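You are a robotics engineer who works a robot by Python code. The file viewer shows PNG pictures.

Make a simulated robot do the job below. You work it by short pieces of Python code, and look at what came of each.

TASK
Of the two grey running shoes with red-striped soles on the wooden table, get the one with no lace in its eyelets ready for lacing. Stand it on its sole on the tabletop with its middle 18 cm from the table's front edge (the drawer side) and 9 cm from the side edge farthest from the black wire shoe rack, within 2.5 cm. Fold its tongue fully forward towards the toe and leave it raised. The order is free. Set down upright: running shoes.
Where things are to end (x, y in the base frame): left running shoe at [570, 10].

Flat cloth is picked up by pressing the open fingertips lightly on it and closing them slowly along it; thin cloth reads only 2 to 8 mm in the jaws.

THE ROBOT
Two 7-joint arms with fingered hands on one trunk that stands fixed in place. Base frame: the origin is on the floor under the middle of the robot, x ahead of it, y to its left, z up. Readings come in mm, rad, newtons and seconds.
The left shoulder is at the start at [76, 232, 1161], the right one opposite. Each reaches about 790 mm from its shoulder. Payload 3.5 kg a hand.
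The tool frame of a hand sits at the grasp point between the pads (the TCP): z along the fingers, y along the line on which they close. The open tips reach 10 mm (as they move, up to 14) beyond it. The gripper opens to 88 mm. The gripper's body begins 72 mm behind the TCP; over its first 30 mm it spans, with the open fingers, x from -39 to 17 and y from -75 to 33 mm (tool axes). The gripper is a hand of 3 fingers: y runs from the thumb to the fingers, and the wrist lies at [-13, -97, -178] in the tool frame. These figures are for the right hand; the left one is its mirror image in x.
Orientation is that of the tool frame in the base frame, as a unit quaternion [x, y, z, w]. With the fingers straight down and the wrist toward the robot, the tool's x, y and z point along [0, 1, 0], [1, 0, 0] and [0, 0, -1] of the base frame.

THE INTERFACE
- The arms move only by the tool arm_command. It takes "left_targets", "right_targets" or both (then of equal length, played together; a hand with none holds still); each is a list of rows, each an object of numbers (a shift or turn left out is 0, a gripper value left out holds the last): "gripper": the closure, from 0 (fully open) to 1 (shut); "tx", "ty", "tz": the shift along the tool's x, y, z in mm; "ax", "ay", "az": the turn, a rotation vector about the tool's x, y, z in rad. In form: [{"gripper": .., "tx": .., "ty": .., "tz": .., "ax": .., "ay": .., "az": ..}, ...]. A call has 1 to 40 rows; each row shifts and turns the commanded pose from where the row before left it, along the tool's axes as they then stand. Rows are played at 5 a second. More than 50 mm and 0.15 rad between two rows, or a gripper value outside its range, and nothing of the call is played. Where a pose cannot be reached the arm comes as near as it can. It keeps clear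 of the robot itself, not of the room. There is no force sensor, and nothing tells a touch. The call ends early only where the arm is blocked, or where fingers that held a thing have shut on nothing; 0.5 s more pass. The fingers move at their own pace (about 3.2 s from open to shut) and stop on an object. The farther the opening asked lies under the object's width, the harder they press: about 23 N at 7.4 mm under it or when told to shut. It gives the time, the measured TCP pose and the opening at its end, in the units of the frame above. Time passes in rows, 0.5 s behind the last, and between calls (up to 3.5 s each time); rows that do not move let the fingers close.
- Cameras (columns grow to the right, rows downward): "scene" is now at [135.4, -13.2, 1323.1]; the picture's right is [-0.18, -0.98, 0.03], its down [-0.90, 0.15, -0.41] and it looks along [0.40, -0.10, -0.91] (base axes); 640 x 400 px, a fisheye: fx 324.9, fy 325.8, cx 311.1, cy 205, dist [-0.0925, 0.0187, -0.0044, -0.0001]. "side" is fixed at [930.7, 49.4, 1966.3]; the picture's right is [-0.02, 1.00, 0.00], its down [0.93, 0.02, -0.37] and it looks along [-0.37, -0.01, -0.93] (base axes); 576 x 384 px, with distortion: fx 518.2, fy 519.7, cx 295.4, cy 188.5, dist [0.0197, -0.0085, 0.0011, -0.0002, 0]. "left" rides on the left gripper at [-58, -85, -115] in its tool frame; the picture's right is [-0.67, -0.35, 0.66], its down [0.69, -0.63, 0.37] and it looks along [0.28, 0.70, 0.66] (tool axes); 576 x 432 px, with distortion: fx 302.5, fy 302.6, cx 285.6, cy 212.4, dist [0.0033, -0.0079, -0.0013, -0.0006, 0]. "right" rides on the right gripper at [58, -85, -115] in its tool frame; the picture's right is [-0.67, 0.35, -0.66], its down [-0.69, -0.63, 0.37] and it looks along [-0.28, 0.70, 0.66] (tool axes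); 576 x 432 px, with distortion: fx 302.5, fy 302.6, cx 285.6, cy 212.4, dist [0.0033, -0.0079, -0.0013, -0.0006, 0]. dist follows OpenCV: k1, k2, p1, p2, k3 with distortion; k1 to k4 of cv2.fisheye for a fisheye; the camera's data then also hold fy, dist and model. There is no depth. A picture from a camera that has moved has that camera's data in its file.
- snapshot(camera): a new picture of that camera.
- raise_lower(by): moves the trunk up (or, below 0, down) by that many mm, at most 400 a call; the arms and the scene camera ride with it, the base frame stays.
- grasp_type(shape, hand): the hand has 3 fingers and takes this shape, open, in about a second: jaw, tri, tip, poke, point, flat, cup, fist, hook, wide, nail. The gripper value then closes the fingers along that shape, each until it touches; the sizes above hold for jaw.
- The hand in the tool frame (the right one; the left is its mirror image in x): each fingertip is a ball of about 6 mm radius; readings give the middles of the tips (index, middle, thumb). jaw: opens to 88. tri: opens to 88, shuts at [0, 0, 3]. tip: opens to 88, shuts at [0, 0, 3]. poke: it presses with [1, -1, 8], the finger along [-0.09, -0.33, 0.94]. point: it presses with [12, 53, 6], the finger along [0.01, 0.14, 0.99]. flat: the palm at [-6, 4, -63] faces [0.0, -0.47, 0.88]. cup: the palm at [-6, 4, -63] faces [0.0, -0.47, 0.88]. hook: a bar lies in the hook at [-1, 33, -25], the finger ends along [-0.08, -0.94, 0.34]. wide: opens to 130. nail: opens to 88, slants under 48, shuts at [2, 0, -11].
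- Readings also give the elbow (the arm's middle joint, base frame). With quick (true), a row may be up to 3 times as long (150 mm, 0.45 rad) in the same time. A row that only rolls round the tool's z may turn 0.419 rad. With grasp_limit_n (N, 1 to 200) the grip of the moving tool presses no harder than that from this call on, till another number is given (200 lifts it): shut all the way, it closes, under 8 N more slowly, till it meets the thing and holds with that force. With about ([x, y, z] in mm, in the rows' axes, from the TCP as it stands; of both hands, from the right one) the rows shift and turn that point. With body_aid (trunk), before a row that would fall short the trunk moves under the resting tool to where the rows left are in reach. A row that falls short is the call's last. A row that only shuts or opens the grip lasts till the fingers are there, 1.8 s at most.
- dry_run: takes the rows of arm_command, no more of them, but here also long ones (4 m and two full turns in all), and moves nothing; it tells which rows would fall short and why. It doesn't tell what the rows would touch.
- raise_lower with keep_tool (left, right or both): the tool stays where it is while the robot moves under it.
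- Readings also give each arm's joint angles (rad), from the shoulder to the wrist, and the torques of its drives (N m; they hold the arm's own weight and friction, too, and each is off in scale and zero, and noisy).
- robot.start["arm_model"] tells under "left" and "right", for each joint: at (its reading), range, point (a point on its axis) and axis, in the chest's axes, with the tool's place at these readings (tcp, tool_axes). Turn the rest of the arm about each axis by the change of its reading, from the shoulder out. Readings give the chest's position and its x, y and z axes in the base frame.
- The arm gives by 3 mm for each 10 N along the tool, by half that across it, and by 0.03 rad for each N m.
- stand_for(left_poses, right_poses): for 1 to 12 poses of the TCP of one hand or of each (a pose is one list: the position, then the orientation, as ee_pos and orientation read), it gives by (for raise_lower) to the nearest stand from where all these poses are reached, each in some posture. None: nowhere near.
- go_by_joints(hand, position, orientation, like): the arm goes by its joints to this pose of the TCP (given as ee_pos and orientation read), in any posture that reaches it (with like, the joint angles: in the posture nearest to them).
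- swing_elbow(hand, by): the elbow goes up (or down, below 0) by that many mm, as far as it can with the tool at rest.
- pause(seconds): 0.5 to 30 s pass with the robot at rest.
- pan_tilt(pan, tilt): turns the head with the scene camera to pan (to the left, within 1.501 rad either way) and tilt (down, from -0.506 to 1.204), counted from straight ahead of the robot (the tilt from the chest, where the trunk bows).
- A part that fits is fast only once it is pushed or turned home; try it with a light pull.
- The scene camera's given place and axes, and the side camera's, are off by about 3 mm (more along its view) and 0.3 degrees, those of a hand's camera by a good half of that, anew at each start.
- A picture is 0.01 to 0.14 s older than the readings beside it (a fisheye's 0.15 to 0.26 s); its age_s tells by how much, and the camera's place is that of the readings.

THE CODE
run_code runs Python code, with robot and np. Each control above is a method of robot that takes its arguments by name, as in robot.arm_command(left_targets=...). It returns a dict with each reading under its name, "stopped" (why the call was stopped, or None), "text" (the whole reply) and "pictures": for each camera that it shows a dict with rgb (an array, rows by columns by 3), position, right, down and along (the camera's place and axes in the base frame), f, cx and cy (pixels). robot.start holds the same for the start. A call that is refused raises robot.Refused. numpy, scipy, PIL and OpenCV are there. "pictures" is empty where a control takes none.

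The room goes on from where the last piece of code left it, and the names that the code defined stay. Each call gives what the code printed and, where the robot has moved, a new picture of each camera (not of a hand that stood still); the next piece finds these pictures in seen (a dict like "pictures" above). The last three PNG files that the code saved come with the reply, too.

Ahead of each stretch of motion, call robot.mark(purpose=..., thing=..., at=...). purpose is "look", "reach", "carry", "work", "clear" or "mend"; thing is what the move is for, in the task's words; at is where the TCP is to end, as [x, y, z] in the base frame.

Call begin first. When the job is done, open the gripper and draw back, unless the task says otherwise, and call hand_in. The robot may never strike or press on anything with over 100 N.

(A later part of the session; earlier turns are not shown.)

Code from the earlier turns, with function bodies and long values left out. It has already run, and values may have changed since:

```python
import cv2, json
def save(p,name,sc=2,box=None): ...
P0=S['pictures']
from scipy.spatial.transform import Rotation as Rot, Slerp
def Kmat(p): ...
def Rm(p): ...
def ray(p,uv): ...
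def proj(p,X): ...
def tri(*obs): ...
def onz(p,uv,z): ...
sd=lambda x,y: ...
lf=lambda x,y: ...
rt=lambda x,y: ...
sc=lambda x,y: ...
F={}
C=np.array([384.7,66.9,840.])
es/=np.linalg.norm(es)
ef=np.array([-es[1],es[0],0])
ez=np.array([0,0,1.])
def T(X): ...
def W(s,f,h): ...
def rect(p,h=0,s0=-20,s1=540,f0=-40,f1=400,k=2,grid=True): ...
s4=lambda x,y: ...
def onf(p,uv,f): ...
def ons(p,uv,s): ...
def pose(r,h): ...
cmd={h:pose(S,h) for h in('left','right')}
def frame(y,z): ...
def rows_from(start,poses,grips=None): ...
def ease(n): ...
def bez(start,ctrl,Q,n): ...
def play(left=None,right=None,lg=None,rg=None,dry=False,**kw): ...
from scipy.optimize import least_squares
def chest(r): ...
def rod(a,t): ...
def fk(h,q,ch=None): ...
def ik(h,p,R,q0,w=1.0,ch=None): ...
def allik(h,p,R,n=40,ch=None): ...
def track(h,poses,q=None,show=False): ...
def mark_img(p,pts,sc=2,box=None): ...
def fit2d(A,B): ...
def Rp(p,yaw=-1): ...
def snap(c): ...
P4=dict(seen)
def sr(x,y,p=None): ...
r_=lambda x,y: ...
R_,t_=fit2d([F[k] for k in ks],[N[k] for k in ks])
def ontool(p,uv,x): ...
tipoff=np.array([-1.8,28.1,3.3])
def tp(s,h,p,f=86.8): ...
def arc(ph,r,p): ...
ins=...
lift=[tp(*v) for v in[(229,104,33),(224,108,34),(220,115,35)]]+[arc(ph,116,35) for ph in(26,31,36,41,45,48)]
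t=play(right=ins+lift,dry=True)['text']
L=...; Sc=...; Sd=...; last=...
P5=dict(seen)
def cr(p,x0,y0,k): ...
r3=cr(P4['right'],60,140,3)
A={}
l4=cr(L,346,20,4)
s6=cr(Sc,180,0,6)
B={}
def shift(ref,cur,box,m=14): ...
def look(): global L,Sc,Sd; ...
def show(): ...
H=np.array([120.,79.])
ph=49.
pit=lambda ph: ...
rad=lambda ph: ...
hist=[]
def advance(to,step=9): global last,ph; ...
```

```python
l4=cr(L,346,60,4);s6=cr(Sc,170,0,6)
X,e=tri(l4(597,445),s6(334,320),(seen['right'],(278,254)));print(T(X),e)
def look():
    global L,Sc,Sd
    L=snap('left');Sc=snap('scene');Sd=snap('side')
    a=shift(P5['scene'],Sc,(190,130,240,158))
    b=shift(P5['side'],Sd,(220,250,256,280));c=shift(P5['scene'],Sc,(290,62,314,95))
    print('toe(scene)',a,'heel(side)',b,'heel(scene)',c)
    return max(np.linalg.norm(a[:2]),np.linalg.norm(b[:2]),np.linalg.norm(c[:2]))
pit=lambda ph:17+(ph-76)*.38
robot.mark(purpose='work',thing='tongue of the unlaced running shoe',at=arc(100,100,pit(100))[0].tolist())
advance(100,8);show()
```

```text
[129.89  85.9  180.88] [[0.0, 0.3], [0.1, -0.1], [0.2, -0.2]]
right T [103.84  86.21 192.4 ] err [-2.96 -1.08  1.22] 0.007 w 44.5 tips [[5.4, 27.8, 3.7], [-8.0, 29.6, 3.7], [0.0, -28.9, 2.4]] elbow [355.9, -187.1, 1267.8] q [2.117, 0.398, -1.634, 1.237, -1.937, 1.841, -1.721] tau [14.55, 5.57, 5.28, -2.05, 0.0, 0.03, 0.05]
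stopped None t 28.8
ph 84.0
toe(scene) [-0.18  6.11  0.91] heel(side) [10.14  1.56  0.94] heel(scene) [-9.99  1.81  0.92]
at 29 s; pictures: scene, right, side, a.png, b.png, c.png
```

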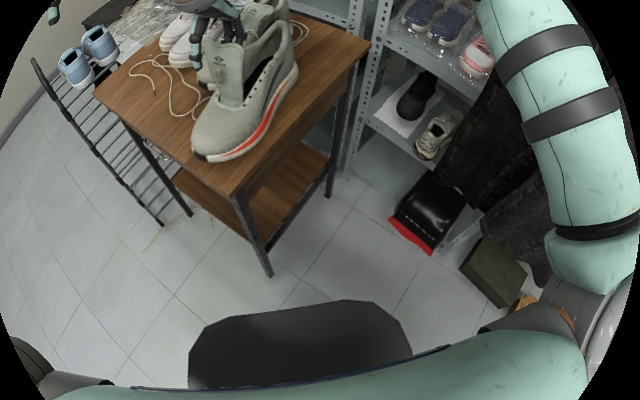

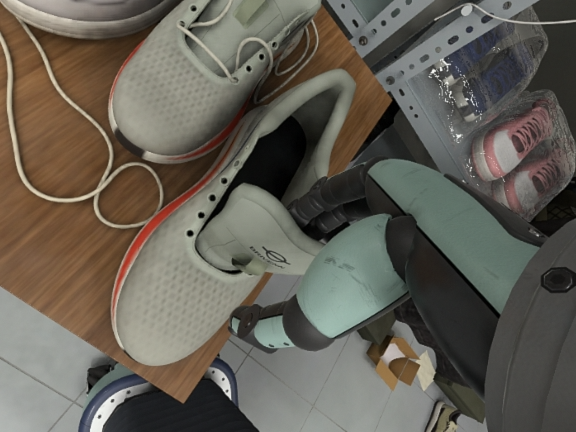

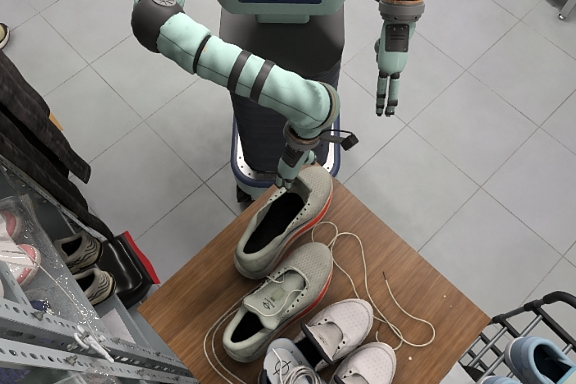

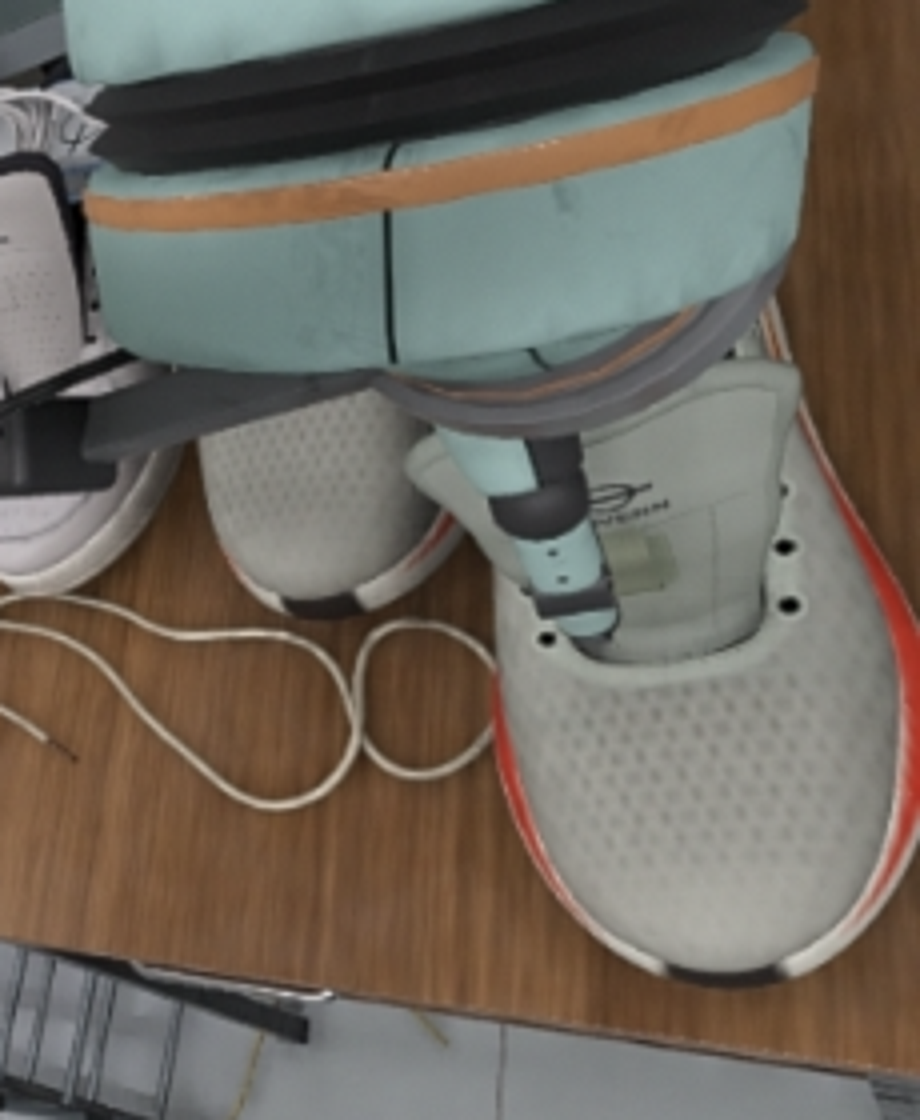

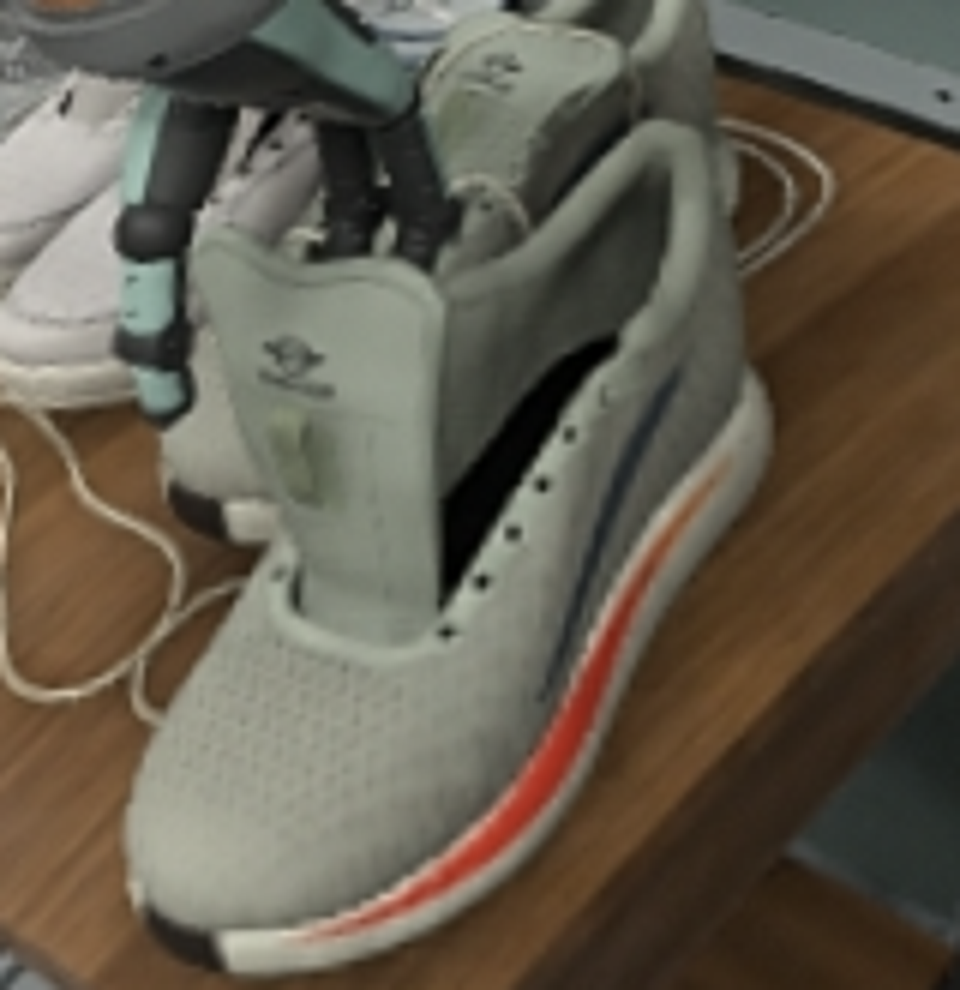

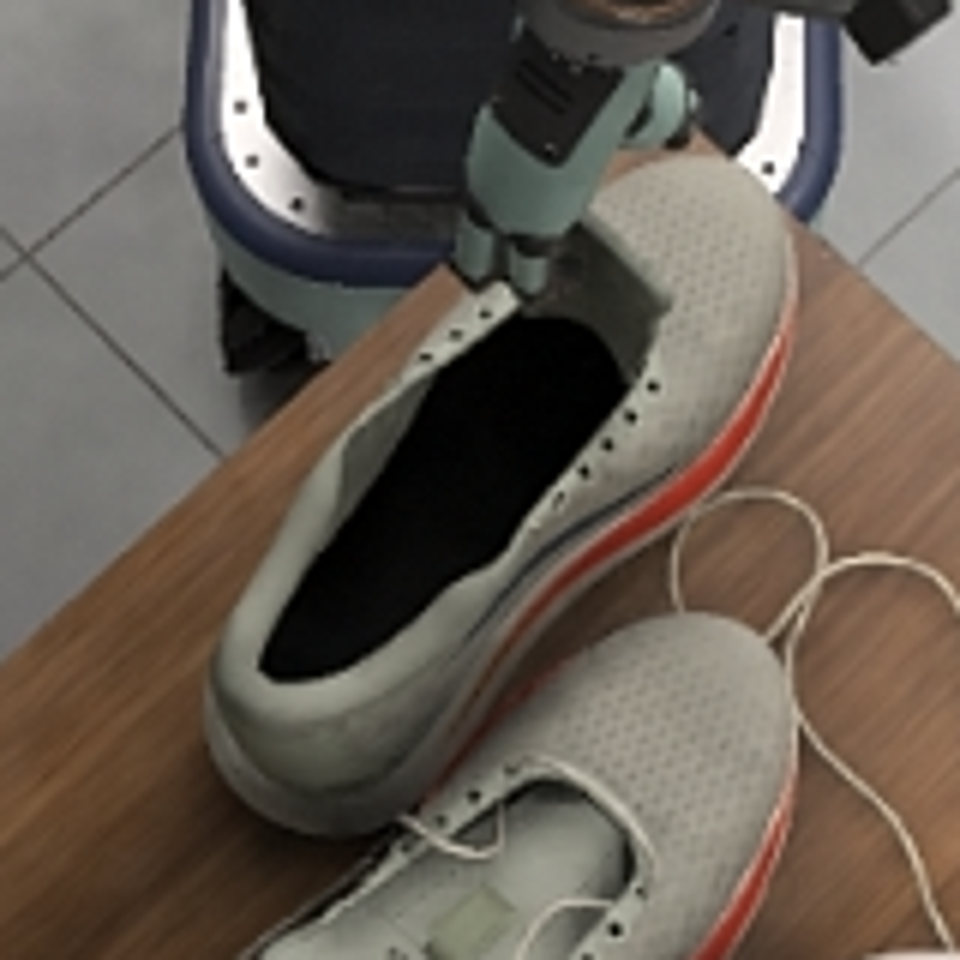

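```python
P6=dict(seen);P6.update(left=L,scene=Sc,side=Sd)
l4=cr(L,346,60,4);s6=cr(Sc,170,0,6);d6=cr(Sd,200,140,6);r_=lambda x,y:(P6['right'],(x,y))
M={}
for n,o in dict(eyeL1=[l4(789,605),s6(446,632)],eyeL2=[l4(785,546),s6(481,582)],eyeL3=[s6(513,533),d6(486,314)],eyeL4=[s6(542,485),d6(455,334)],eyeL5=[s6(569,434),d6(425,357)],eyeM1=[l4(546,639),s6(278,573),d6(653,386),r_(190,233)],eyeM2=[d6(631,416),r_(201,214)],eyeM3=[d6(607,444),r_(212,198)],logo=[l4(611,496),s6(294,356),r_(276,257)]).items():
    M[n],e=tri(*o);print(n,T(M[n]),e)
def fit3(A,B):
    A=np.array(A);B=np.array(B);R,_=Rot.align_vectors(B-B.mean(0),A-A.mean(0));return R,B.mean(0)-R.apply(A.mean(0))
ks=[k for k in M if 'eye' in k]
R6,t6=fit3([F[k] for k in ks],[M[k] for k in ks]);print('rot (s,f,z)',T(C+np.degrees(R6.as_rotvec())))
for k in('mid','toe','heelTop'): X=R6.apply(F[k])+t6;print(k,X,T(X))
print('logo in placed-shoe frame',T(R_.apply(R6.inv().apply(M['logo']-t6))+t_))
save(rect(Sd),'a.png',1);save(P6['right'],'b.png',3,(80,40,400,380))
```

```text
eyeL1 [121.42  54.43  82.77] [[-0.2, 0.7], [0.4, -0.3]]
eyeL2 [137.82  54.43  88.75] [[-0.2, 0.7], [0.4, -0.3]]
eyeL3 [144.76  53.7  101.04] [[-2.7, 0.6], [-2.2, 0.0]]
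eyeL4 [159.27  53.81 108.33] [[-2.5, 0.5], [-2.0, -0.0]]
eyeL5 [174.26  55.13 116.18] [[-2.3, 0.5], [-1.9, -0.1]]
eyeM1 [113.7  115.03  83.27] [[0.6, 0.3], [0.2, -0.4], [0.6, 0.4], [0.8, 0.8]]
eyeM2 [129.45 119.14  91.54] [[0.5, 0.3], [1.5, 0.7]]
eyeM3 [143.94 121.57  95.86] [[0.5, 0.3], [1.5, 0.7]]
logo [114.14  83.45 181.57] [[-0.8, 0.7], [0.5, -0.2], [0.4, 0.4]]
rot (s,f,z) [-0.32 -6.45  9.12]
mid [573.27  11.31 842.33] [174.42  90.72   2.33]
toe [458.3  108.16 864.52] [24.42 80.77 24.52]
heelTop [663.06 -63.93 999.41] [291.28  98.77 159.41]
logo in placed-shoe frame [137.39  84.32 185.39]
at 29 s; pictures: a.png, b.png
```

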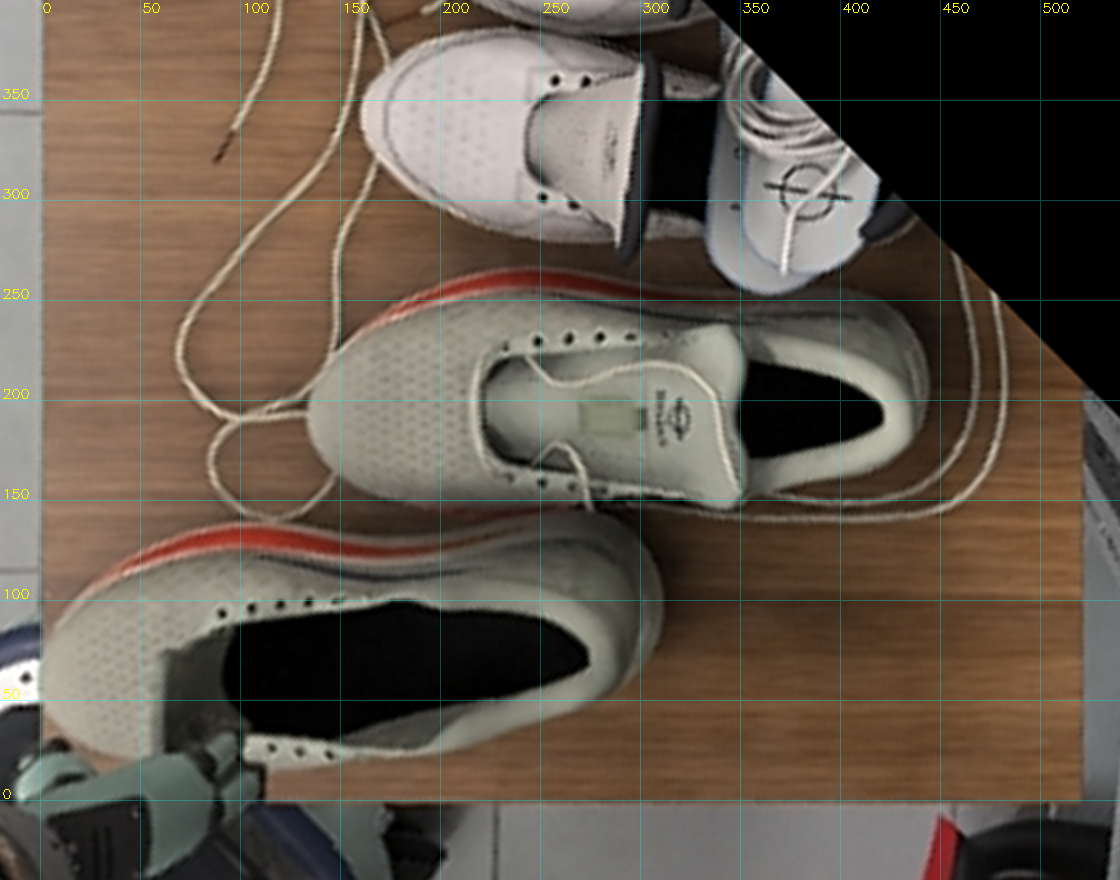

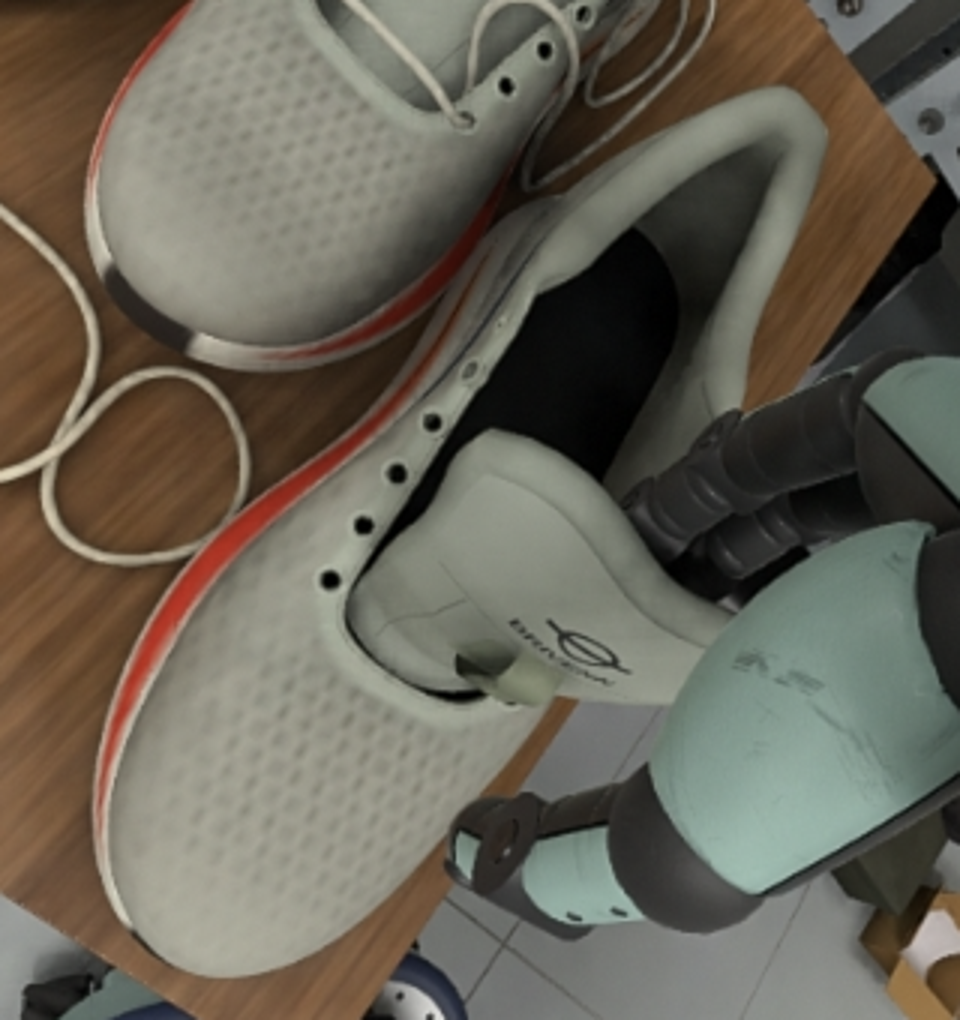

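```python
ps=[arc(a,r,20) for a,r in[(83,100),(81.5,100),(80,100),(78.5,100),(77,100),(75,101),(72,103),(69,106)]]
robot.mark(purpose='clear',thing='tongue of the unlaced running shoe',at=ps[-1][0].tolist())
last=play(right=ps);look();show()
```

```text
right T [132.5   87.15 190.9 ] err [-1.49 -1.2   0.23] 0.006 w 44.1 tips [[5.4, 27.8, 3.7], [-9.7, 28.4, 3.7], [0.0, -28.9, 2.4]] elbow [355.8, -194.5, 1264.2] q [2.098, 0.421, -1.655, 1.189, -1.934, 1.824, -1.787] tau [15.2, 5.55, 4.81, -2.11, -0.24, -0.16, 0.12]
stopped None t 30.8
toe(scene) [-0.11  6.21  0.91] heel(side) [10.18  1.54  0.94] heel(scene) [-9.83  1.49  0.92]
at 31 s; pictures: scene, right, side, a.png, b.png, c.png
```

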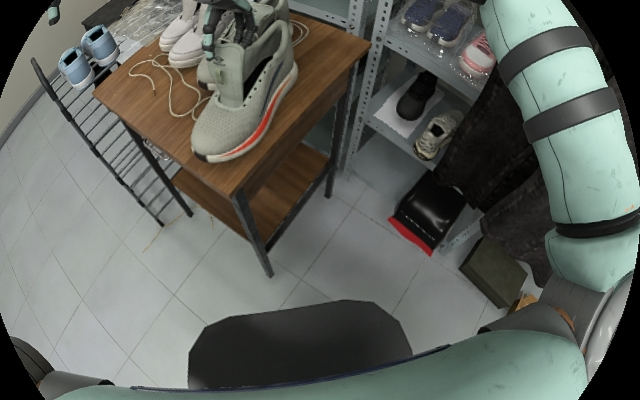

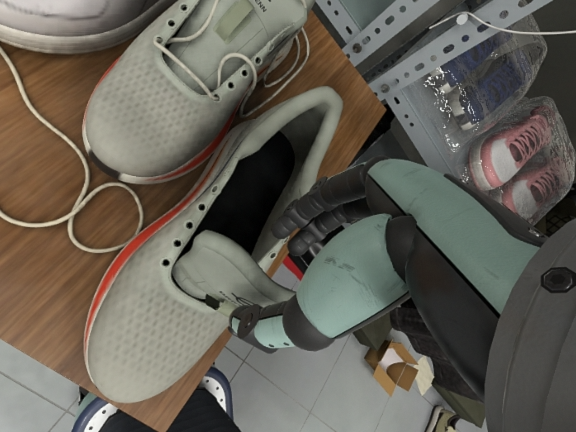

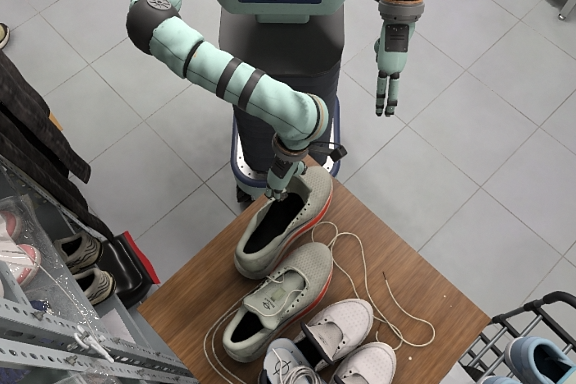

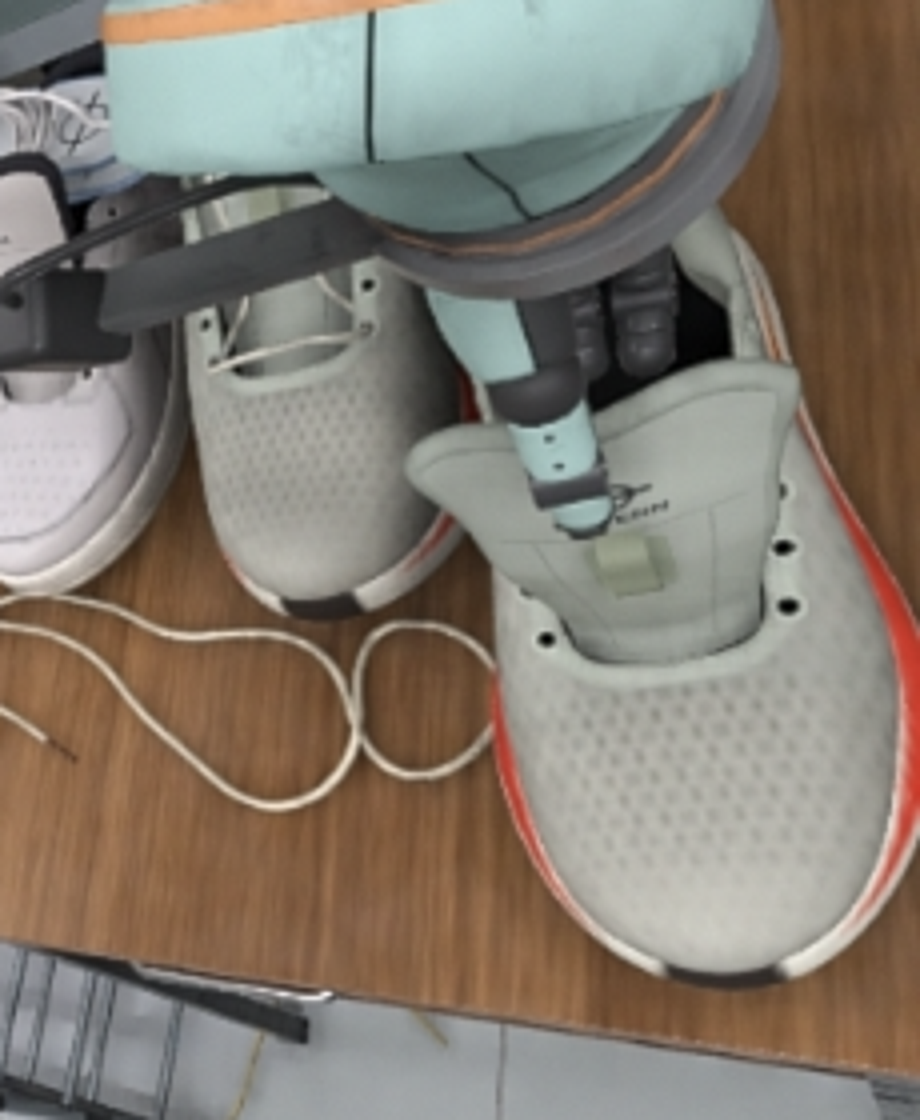

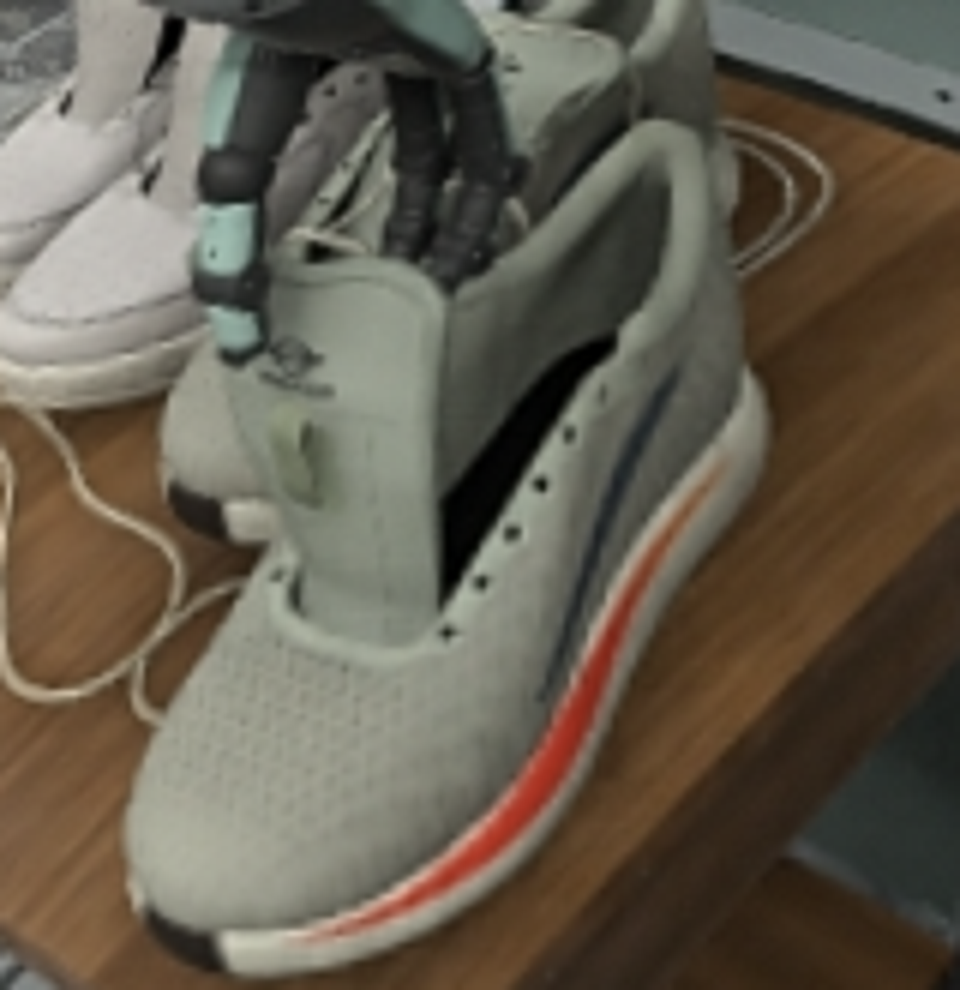

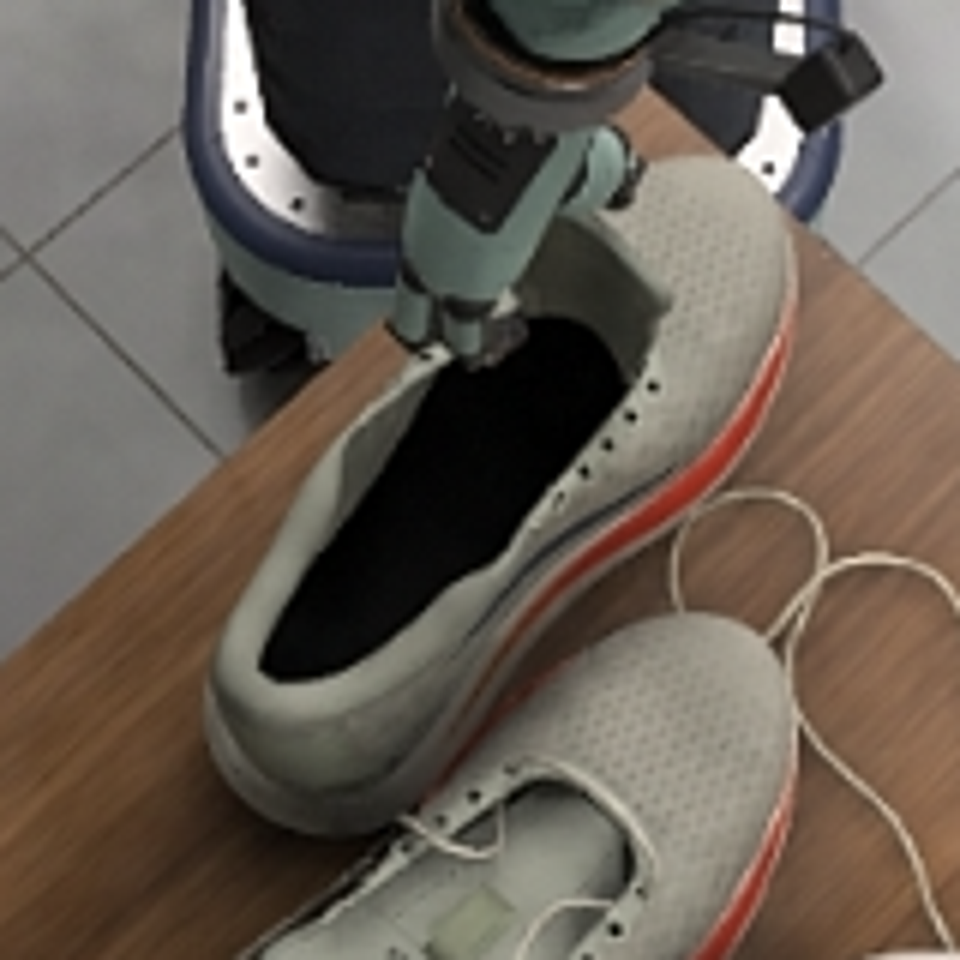

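```python
P7=dict(seen);P7.update(left=L,scene=Sc,side=Sd)
l4=cr(L,346,60,4);s6=cr(Sc,170,0,6);d6=cr(Sd,200,140,6);r_=lambda x,y:(P7['right'],(x,y))
obs=dict(eyeL1=[l4(788,606),s6(446,632)],eyeL2=[l4(784,547),s6(480,582)],eyeL3=[s6(512,533)],eyeL4=[s6(541,485),d6(425,357)],eyeL5=[s6(569,434)],eyeM1=[l4(546,639),s6(277,574),d6(653,386),r_(166,262)],eyeM2=[d6(631,416),r_(177,242)],eyeM3=[d6(607,444),r_(188,224)])
c0=F['mid']
def tf(v,X): return Rot.from_rotvec(v[3]*es+v[4]*ef+v[2]*ez).apply(X-c0)+c0+v[0]*es+v[1]*ef+v[5]*ez
for nd in(3,6):
    f=lambda v:np.concatenate([proj(p,tf(np.r_[v,np.zeros(6-nd)],F[k]))[0]-uv for k in obs for p,uv in obs[k]])
    s=least_squares(f,np.r_[-115,10,.2,0,0,0][:nd]);v=np.r_[s.x,np.zeros(6-nd)]
    print(nd,v[:2],np.degrees(v[2:5]),v[5],'rms',np.sqrt(np.mean(s.fun**2)),'mid',tf(v,c0),T(tf(v,c0)))
    lg=Rot.from_rotvec(v[3]*es+v[4]*ef+v[2]*ez).inv().apply(M['logo']-tf(v,c0))+c0;q=T(R_.apply(lg)+t_);print('logo',q,np.degrees(np.arctan2(q[2]-79,q[0]-118.5)))
print('tongue drift',shift(P6['left'],L,(510,148,548,190)),shift(P6['scene'],Sc,(217,52,240,85)))
print('other shoe',shift(P0['side'],Sd,(250,285,310,335)))
p0=cmd['right'][0]
Rout=Rot.from_rotvec([0,0,np.radians(30)])*Rp(10)
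out=bez(cmd['right'],[p0+45*ez-12*es-8*ef,p0+95*ez-50*ef,np.array([470,-170,1150.])],Rout,13)
print([T(p) for p,_ in out[:4]]);print(play(right=out,dry=True)['text'])
```

```text
3 [-118.38   11.1 ] [11.22  0.    0.  ] 0.0 rms 0.9869344038680619 mid [567.53  18.75 840.  ] [165.12  92.1    0.  ]
logo [125.93  85.09 182.06] 85.87777641123994
6 [-117.99   12.74] [12.33  0.54  0.35] -4.257756367828604 rms 0.6330314406442435 mid [568.96  19.66 835.74] [165.51  93.74  -4.26]
logo [124.2   86.29 186.04] 86.9533135211615
tongue drift [-0.17 -0.33  0.79] [0.02 0.1  0.93]
other shoe [0.03 0.07 0.99]
[array([130.92,  87.31, 198.49]), array([128.99,  81.71, 213.77]), array([130.46,  68.49, 234.38]), array([136.07,  51.42, 251.16])]
every row is in reach
right fingertips at the last pose, as now bent (base frame): [[496.0, -172.0, 1143.0], [492.0, -186.0, 1143.0], [440.0, -163.0, 1154.0]]
at 31 s; pictures: scene, side
```

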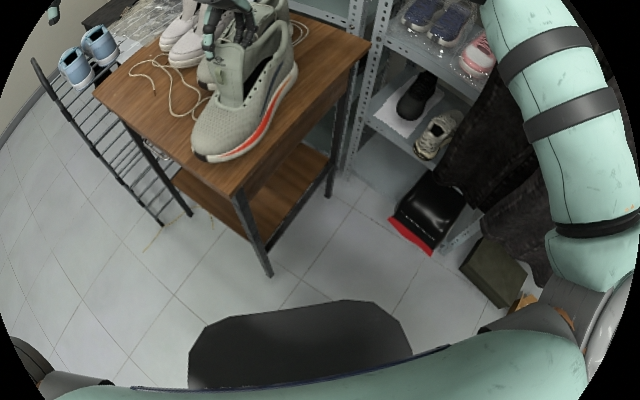

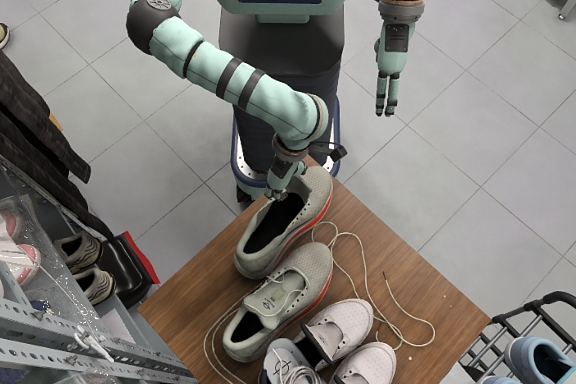

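```python
robot.mark(purpose='clear',thing='unlaced grey running shoe',at=out[-1][0].tolist())
out=[(p0-3*es+2*ez,cmd['right'][1])]+[(p-4*es*max(0,1-i/6),R) for i,(p,R) in enumerate(out)]
last=play(right=out,rg=list(np.linspace(.6,0,14)))
look();print('tongue drift',shift(P6['left'],L,(510,148,548,190)),shift(P6['scene'],Sc,(217,52,240,85)))
save(L,'a.png',3,(270,20,576,340));save(Sc,'b.png',4,(80,0,390,220));save(rect(Sd),'c.png',1)
```

```text
right T [ 224.34 -114.54  311.  ] err [-3.1 -1.2  1. ] 0.006 w 129.1 tips [[5.1, 70.0, -11.9], [-8.9, 71.5, -10.6], [0.2, -70.5, -11.6]] elbow [248.9, -412.8, 1332.8] q [2.295, 1.262, -1.634, 1.958, -1.976, 1.763, -2.288] tau [11.14, 0.35, 5.12, -2.56, -0.3, -0.24, 0.08]
stopped None t 34.1
toe(scene) [-0.58  6.84  0.9 ] heel(side) [10.07  1.43  0.93] heel(scene) [-10.93   2.65   0.92]
tongue drift [-0.9  -0.1   0.76] [-0.39  1.11  0.93]
at 34 s; pictures: scene, right, side, a.png, b.png, c.png
```

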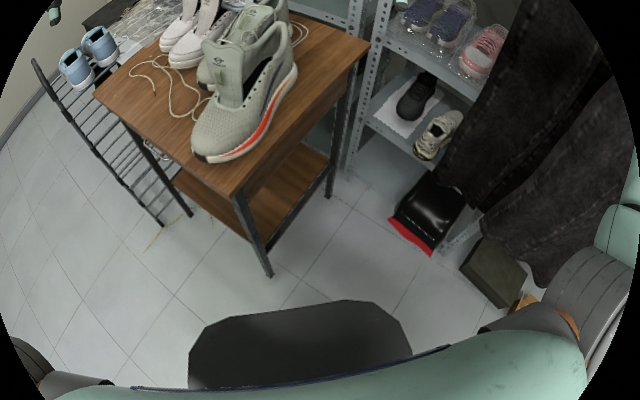

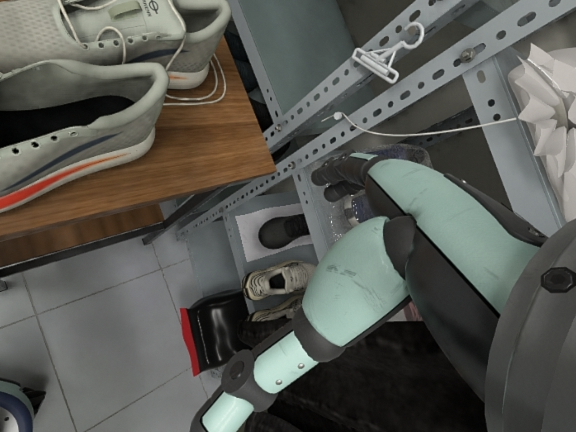

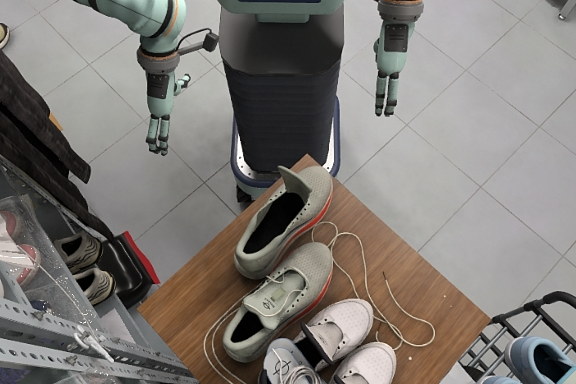

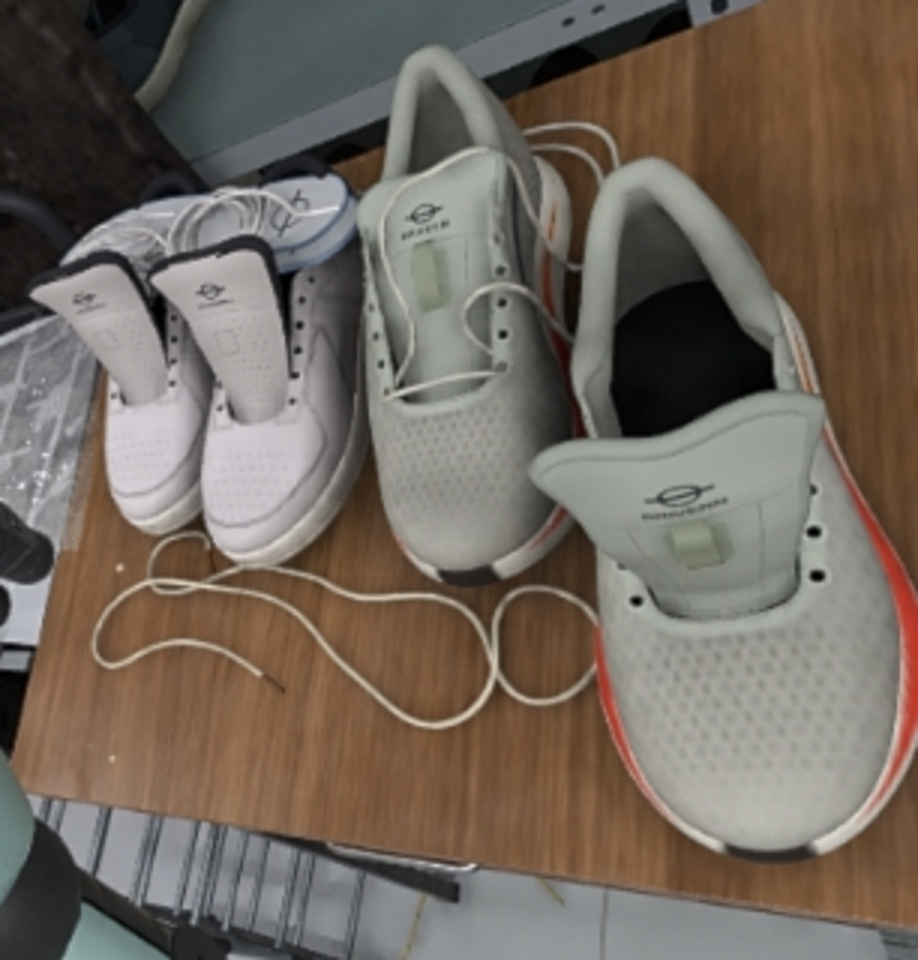

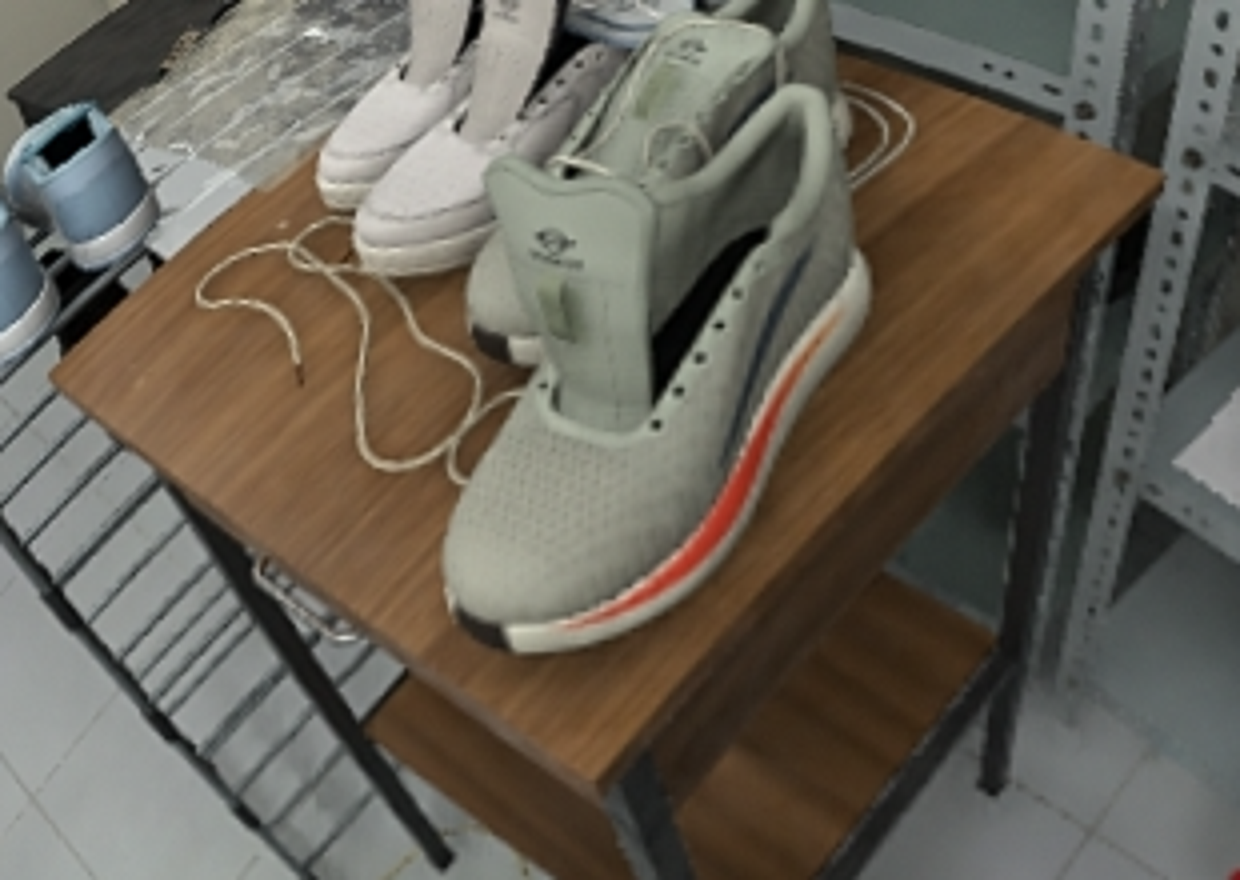

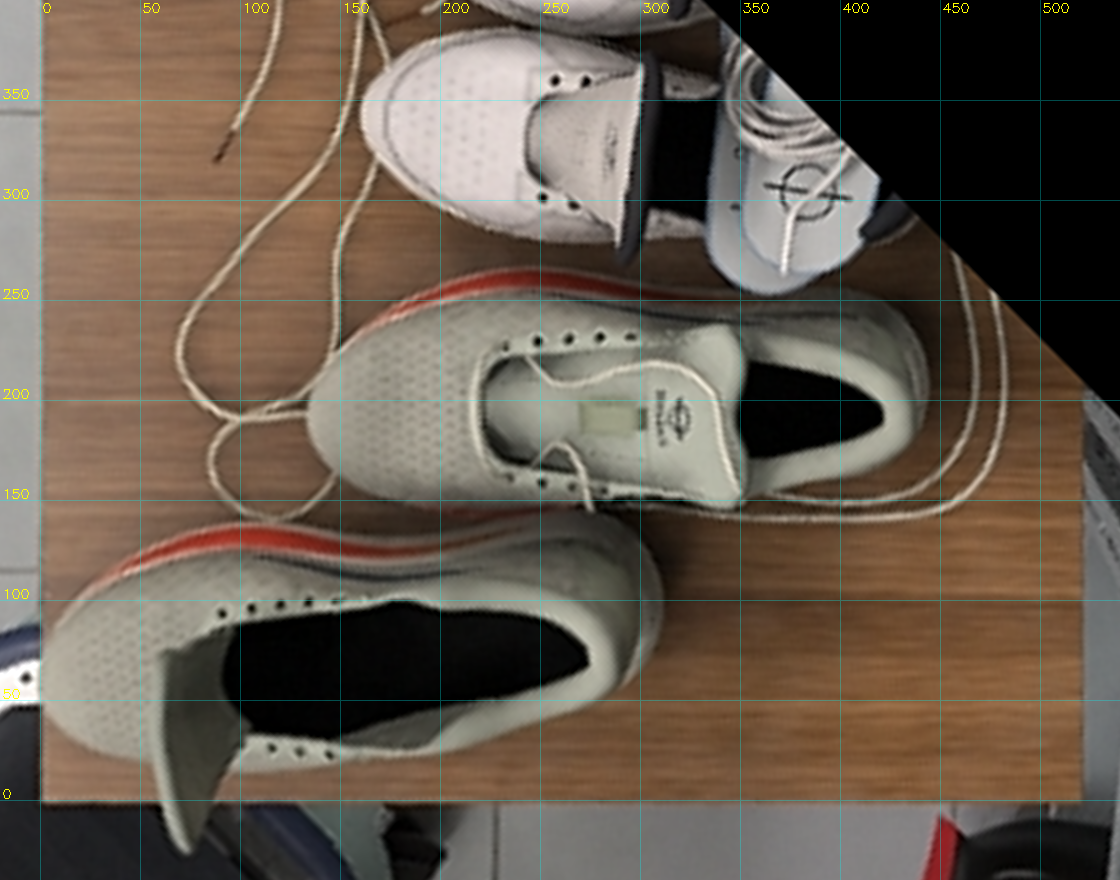

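Request:
hand_in()

```text
Handed in.
```

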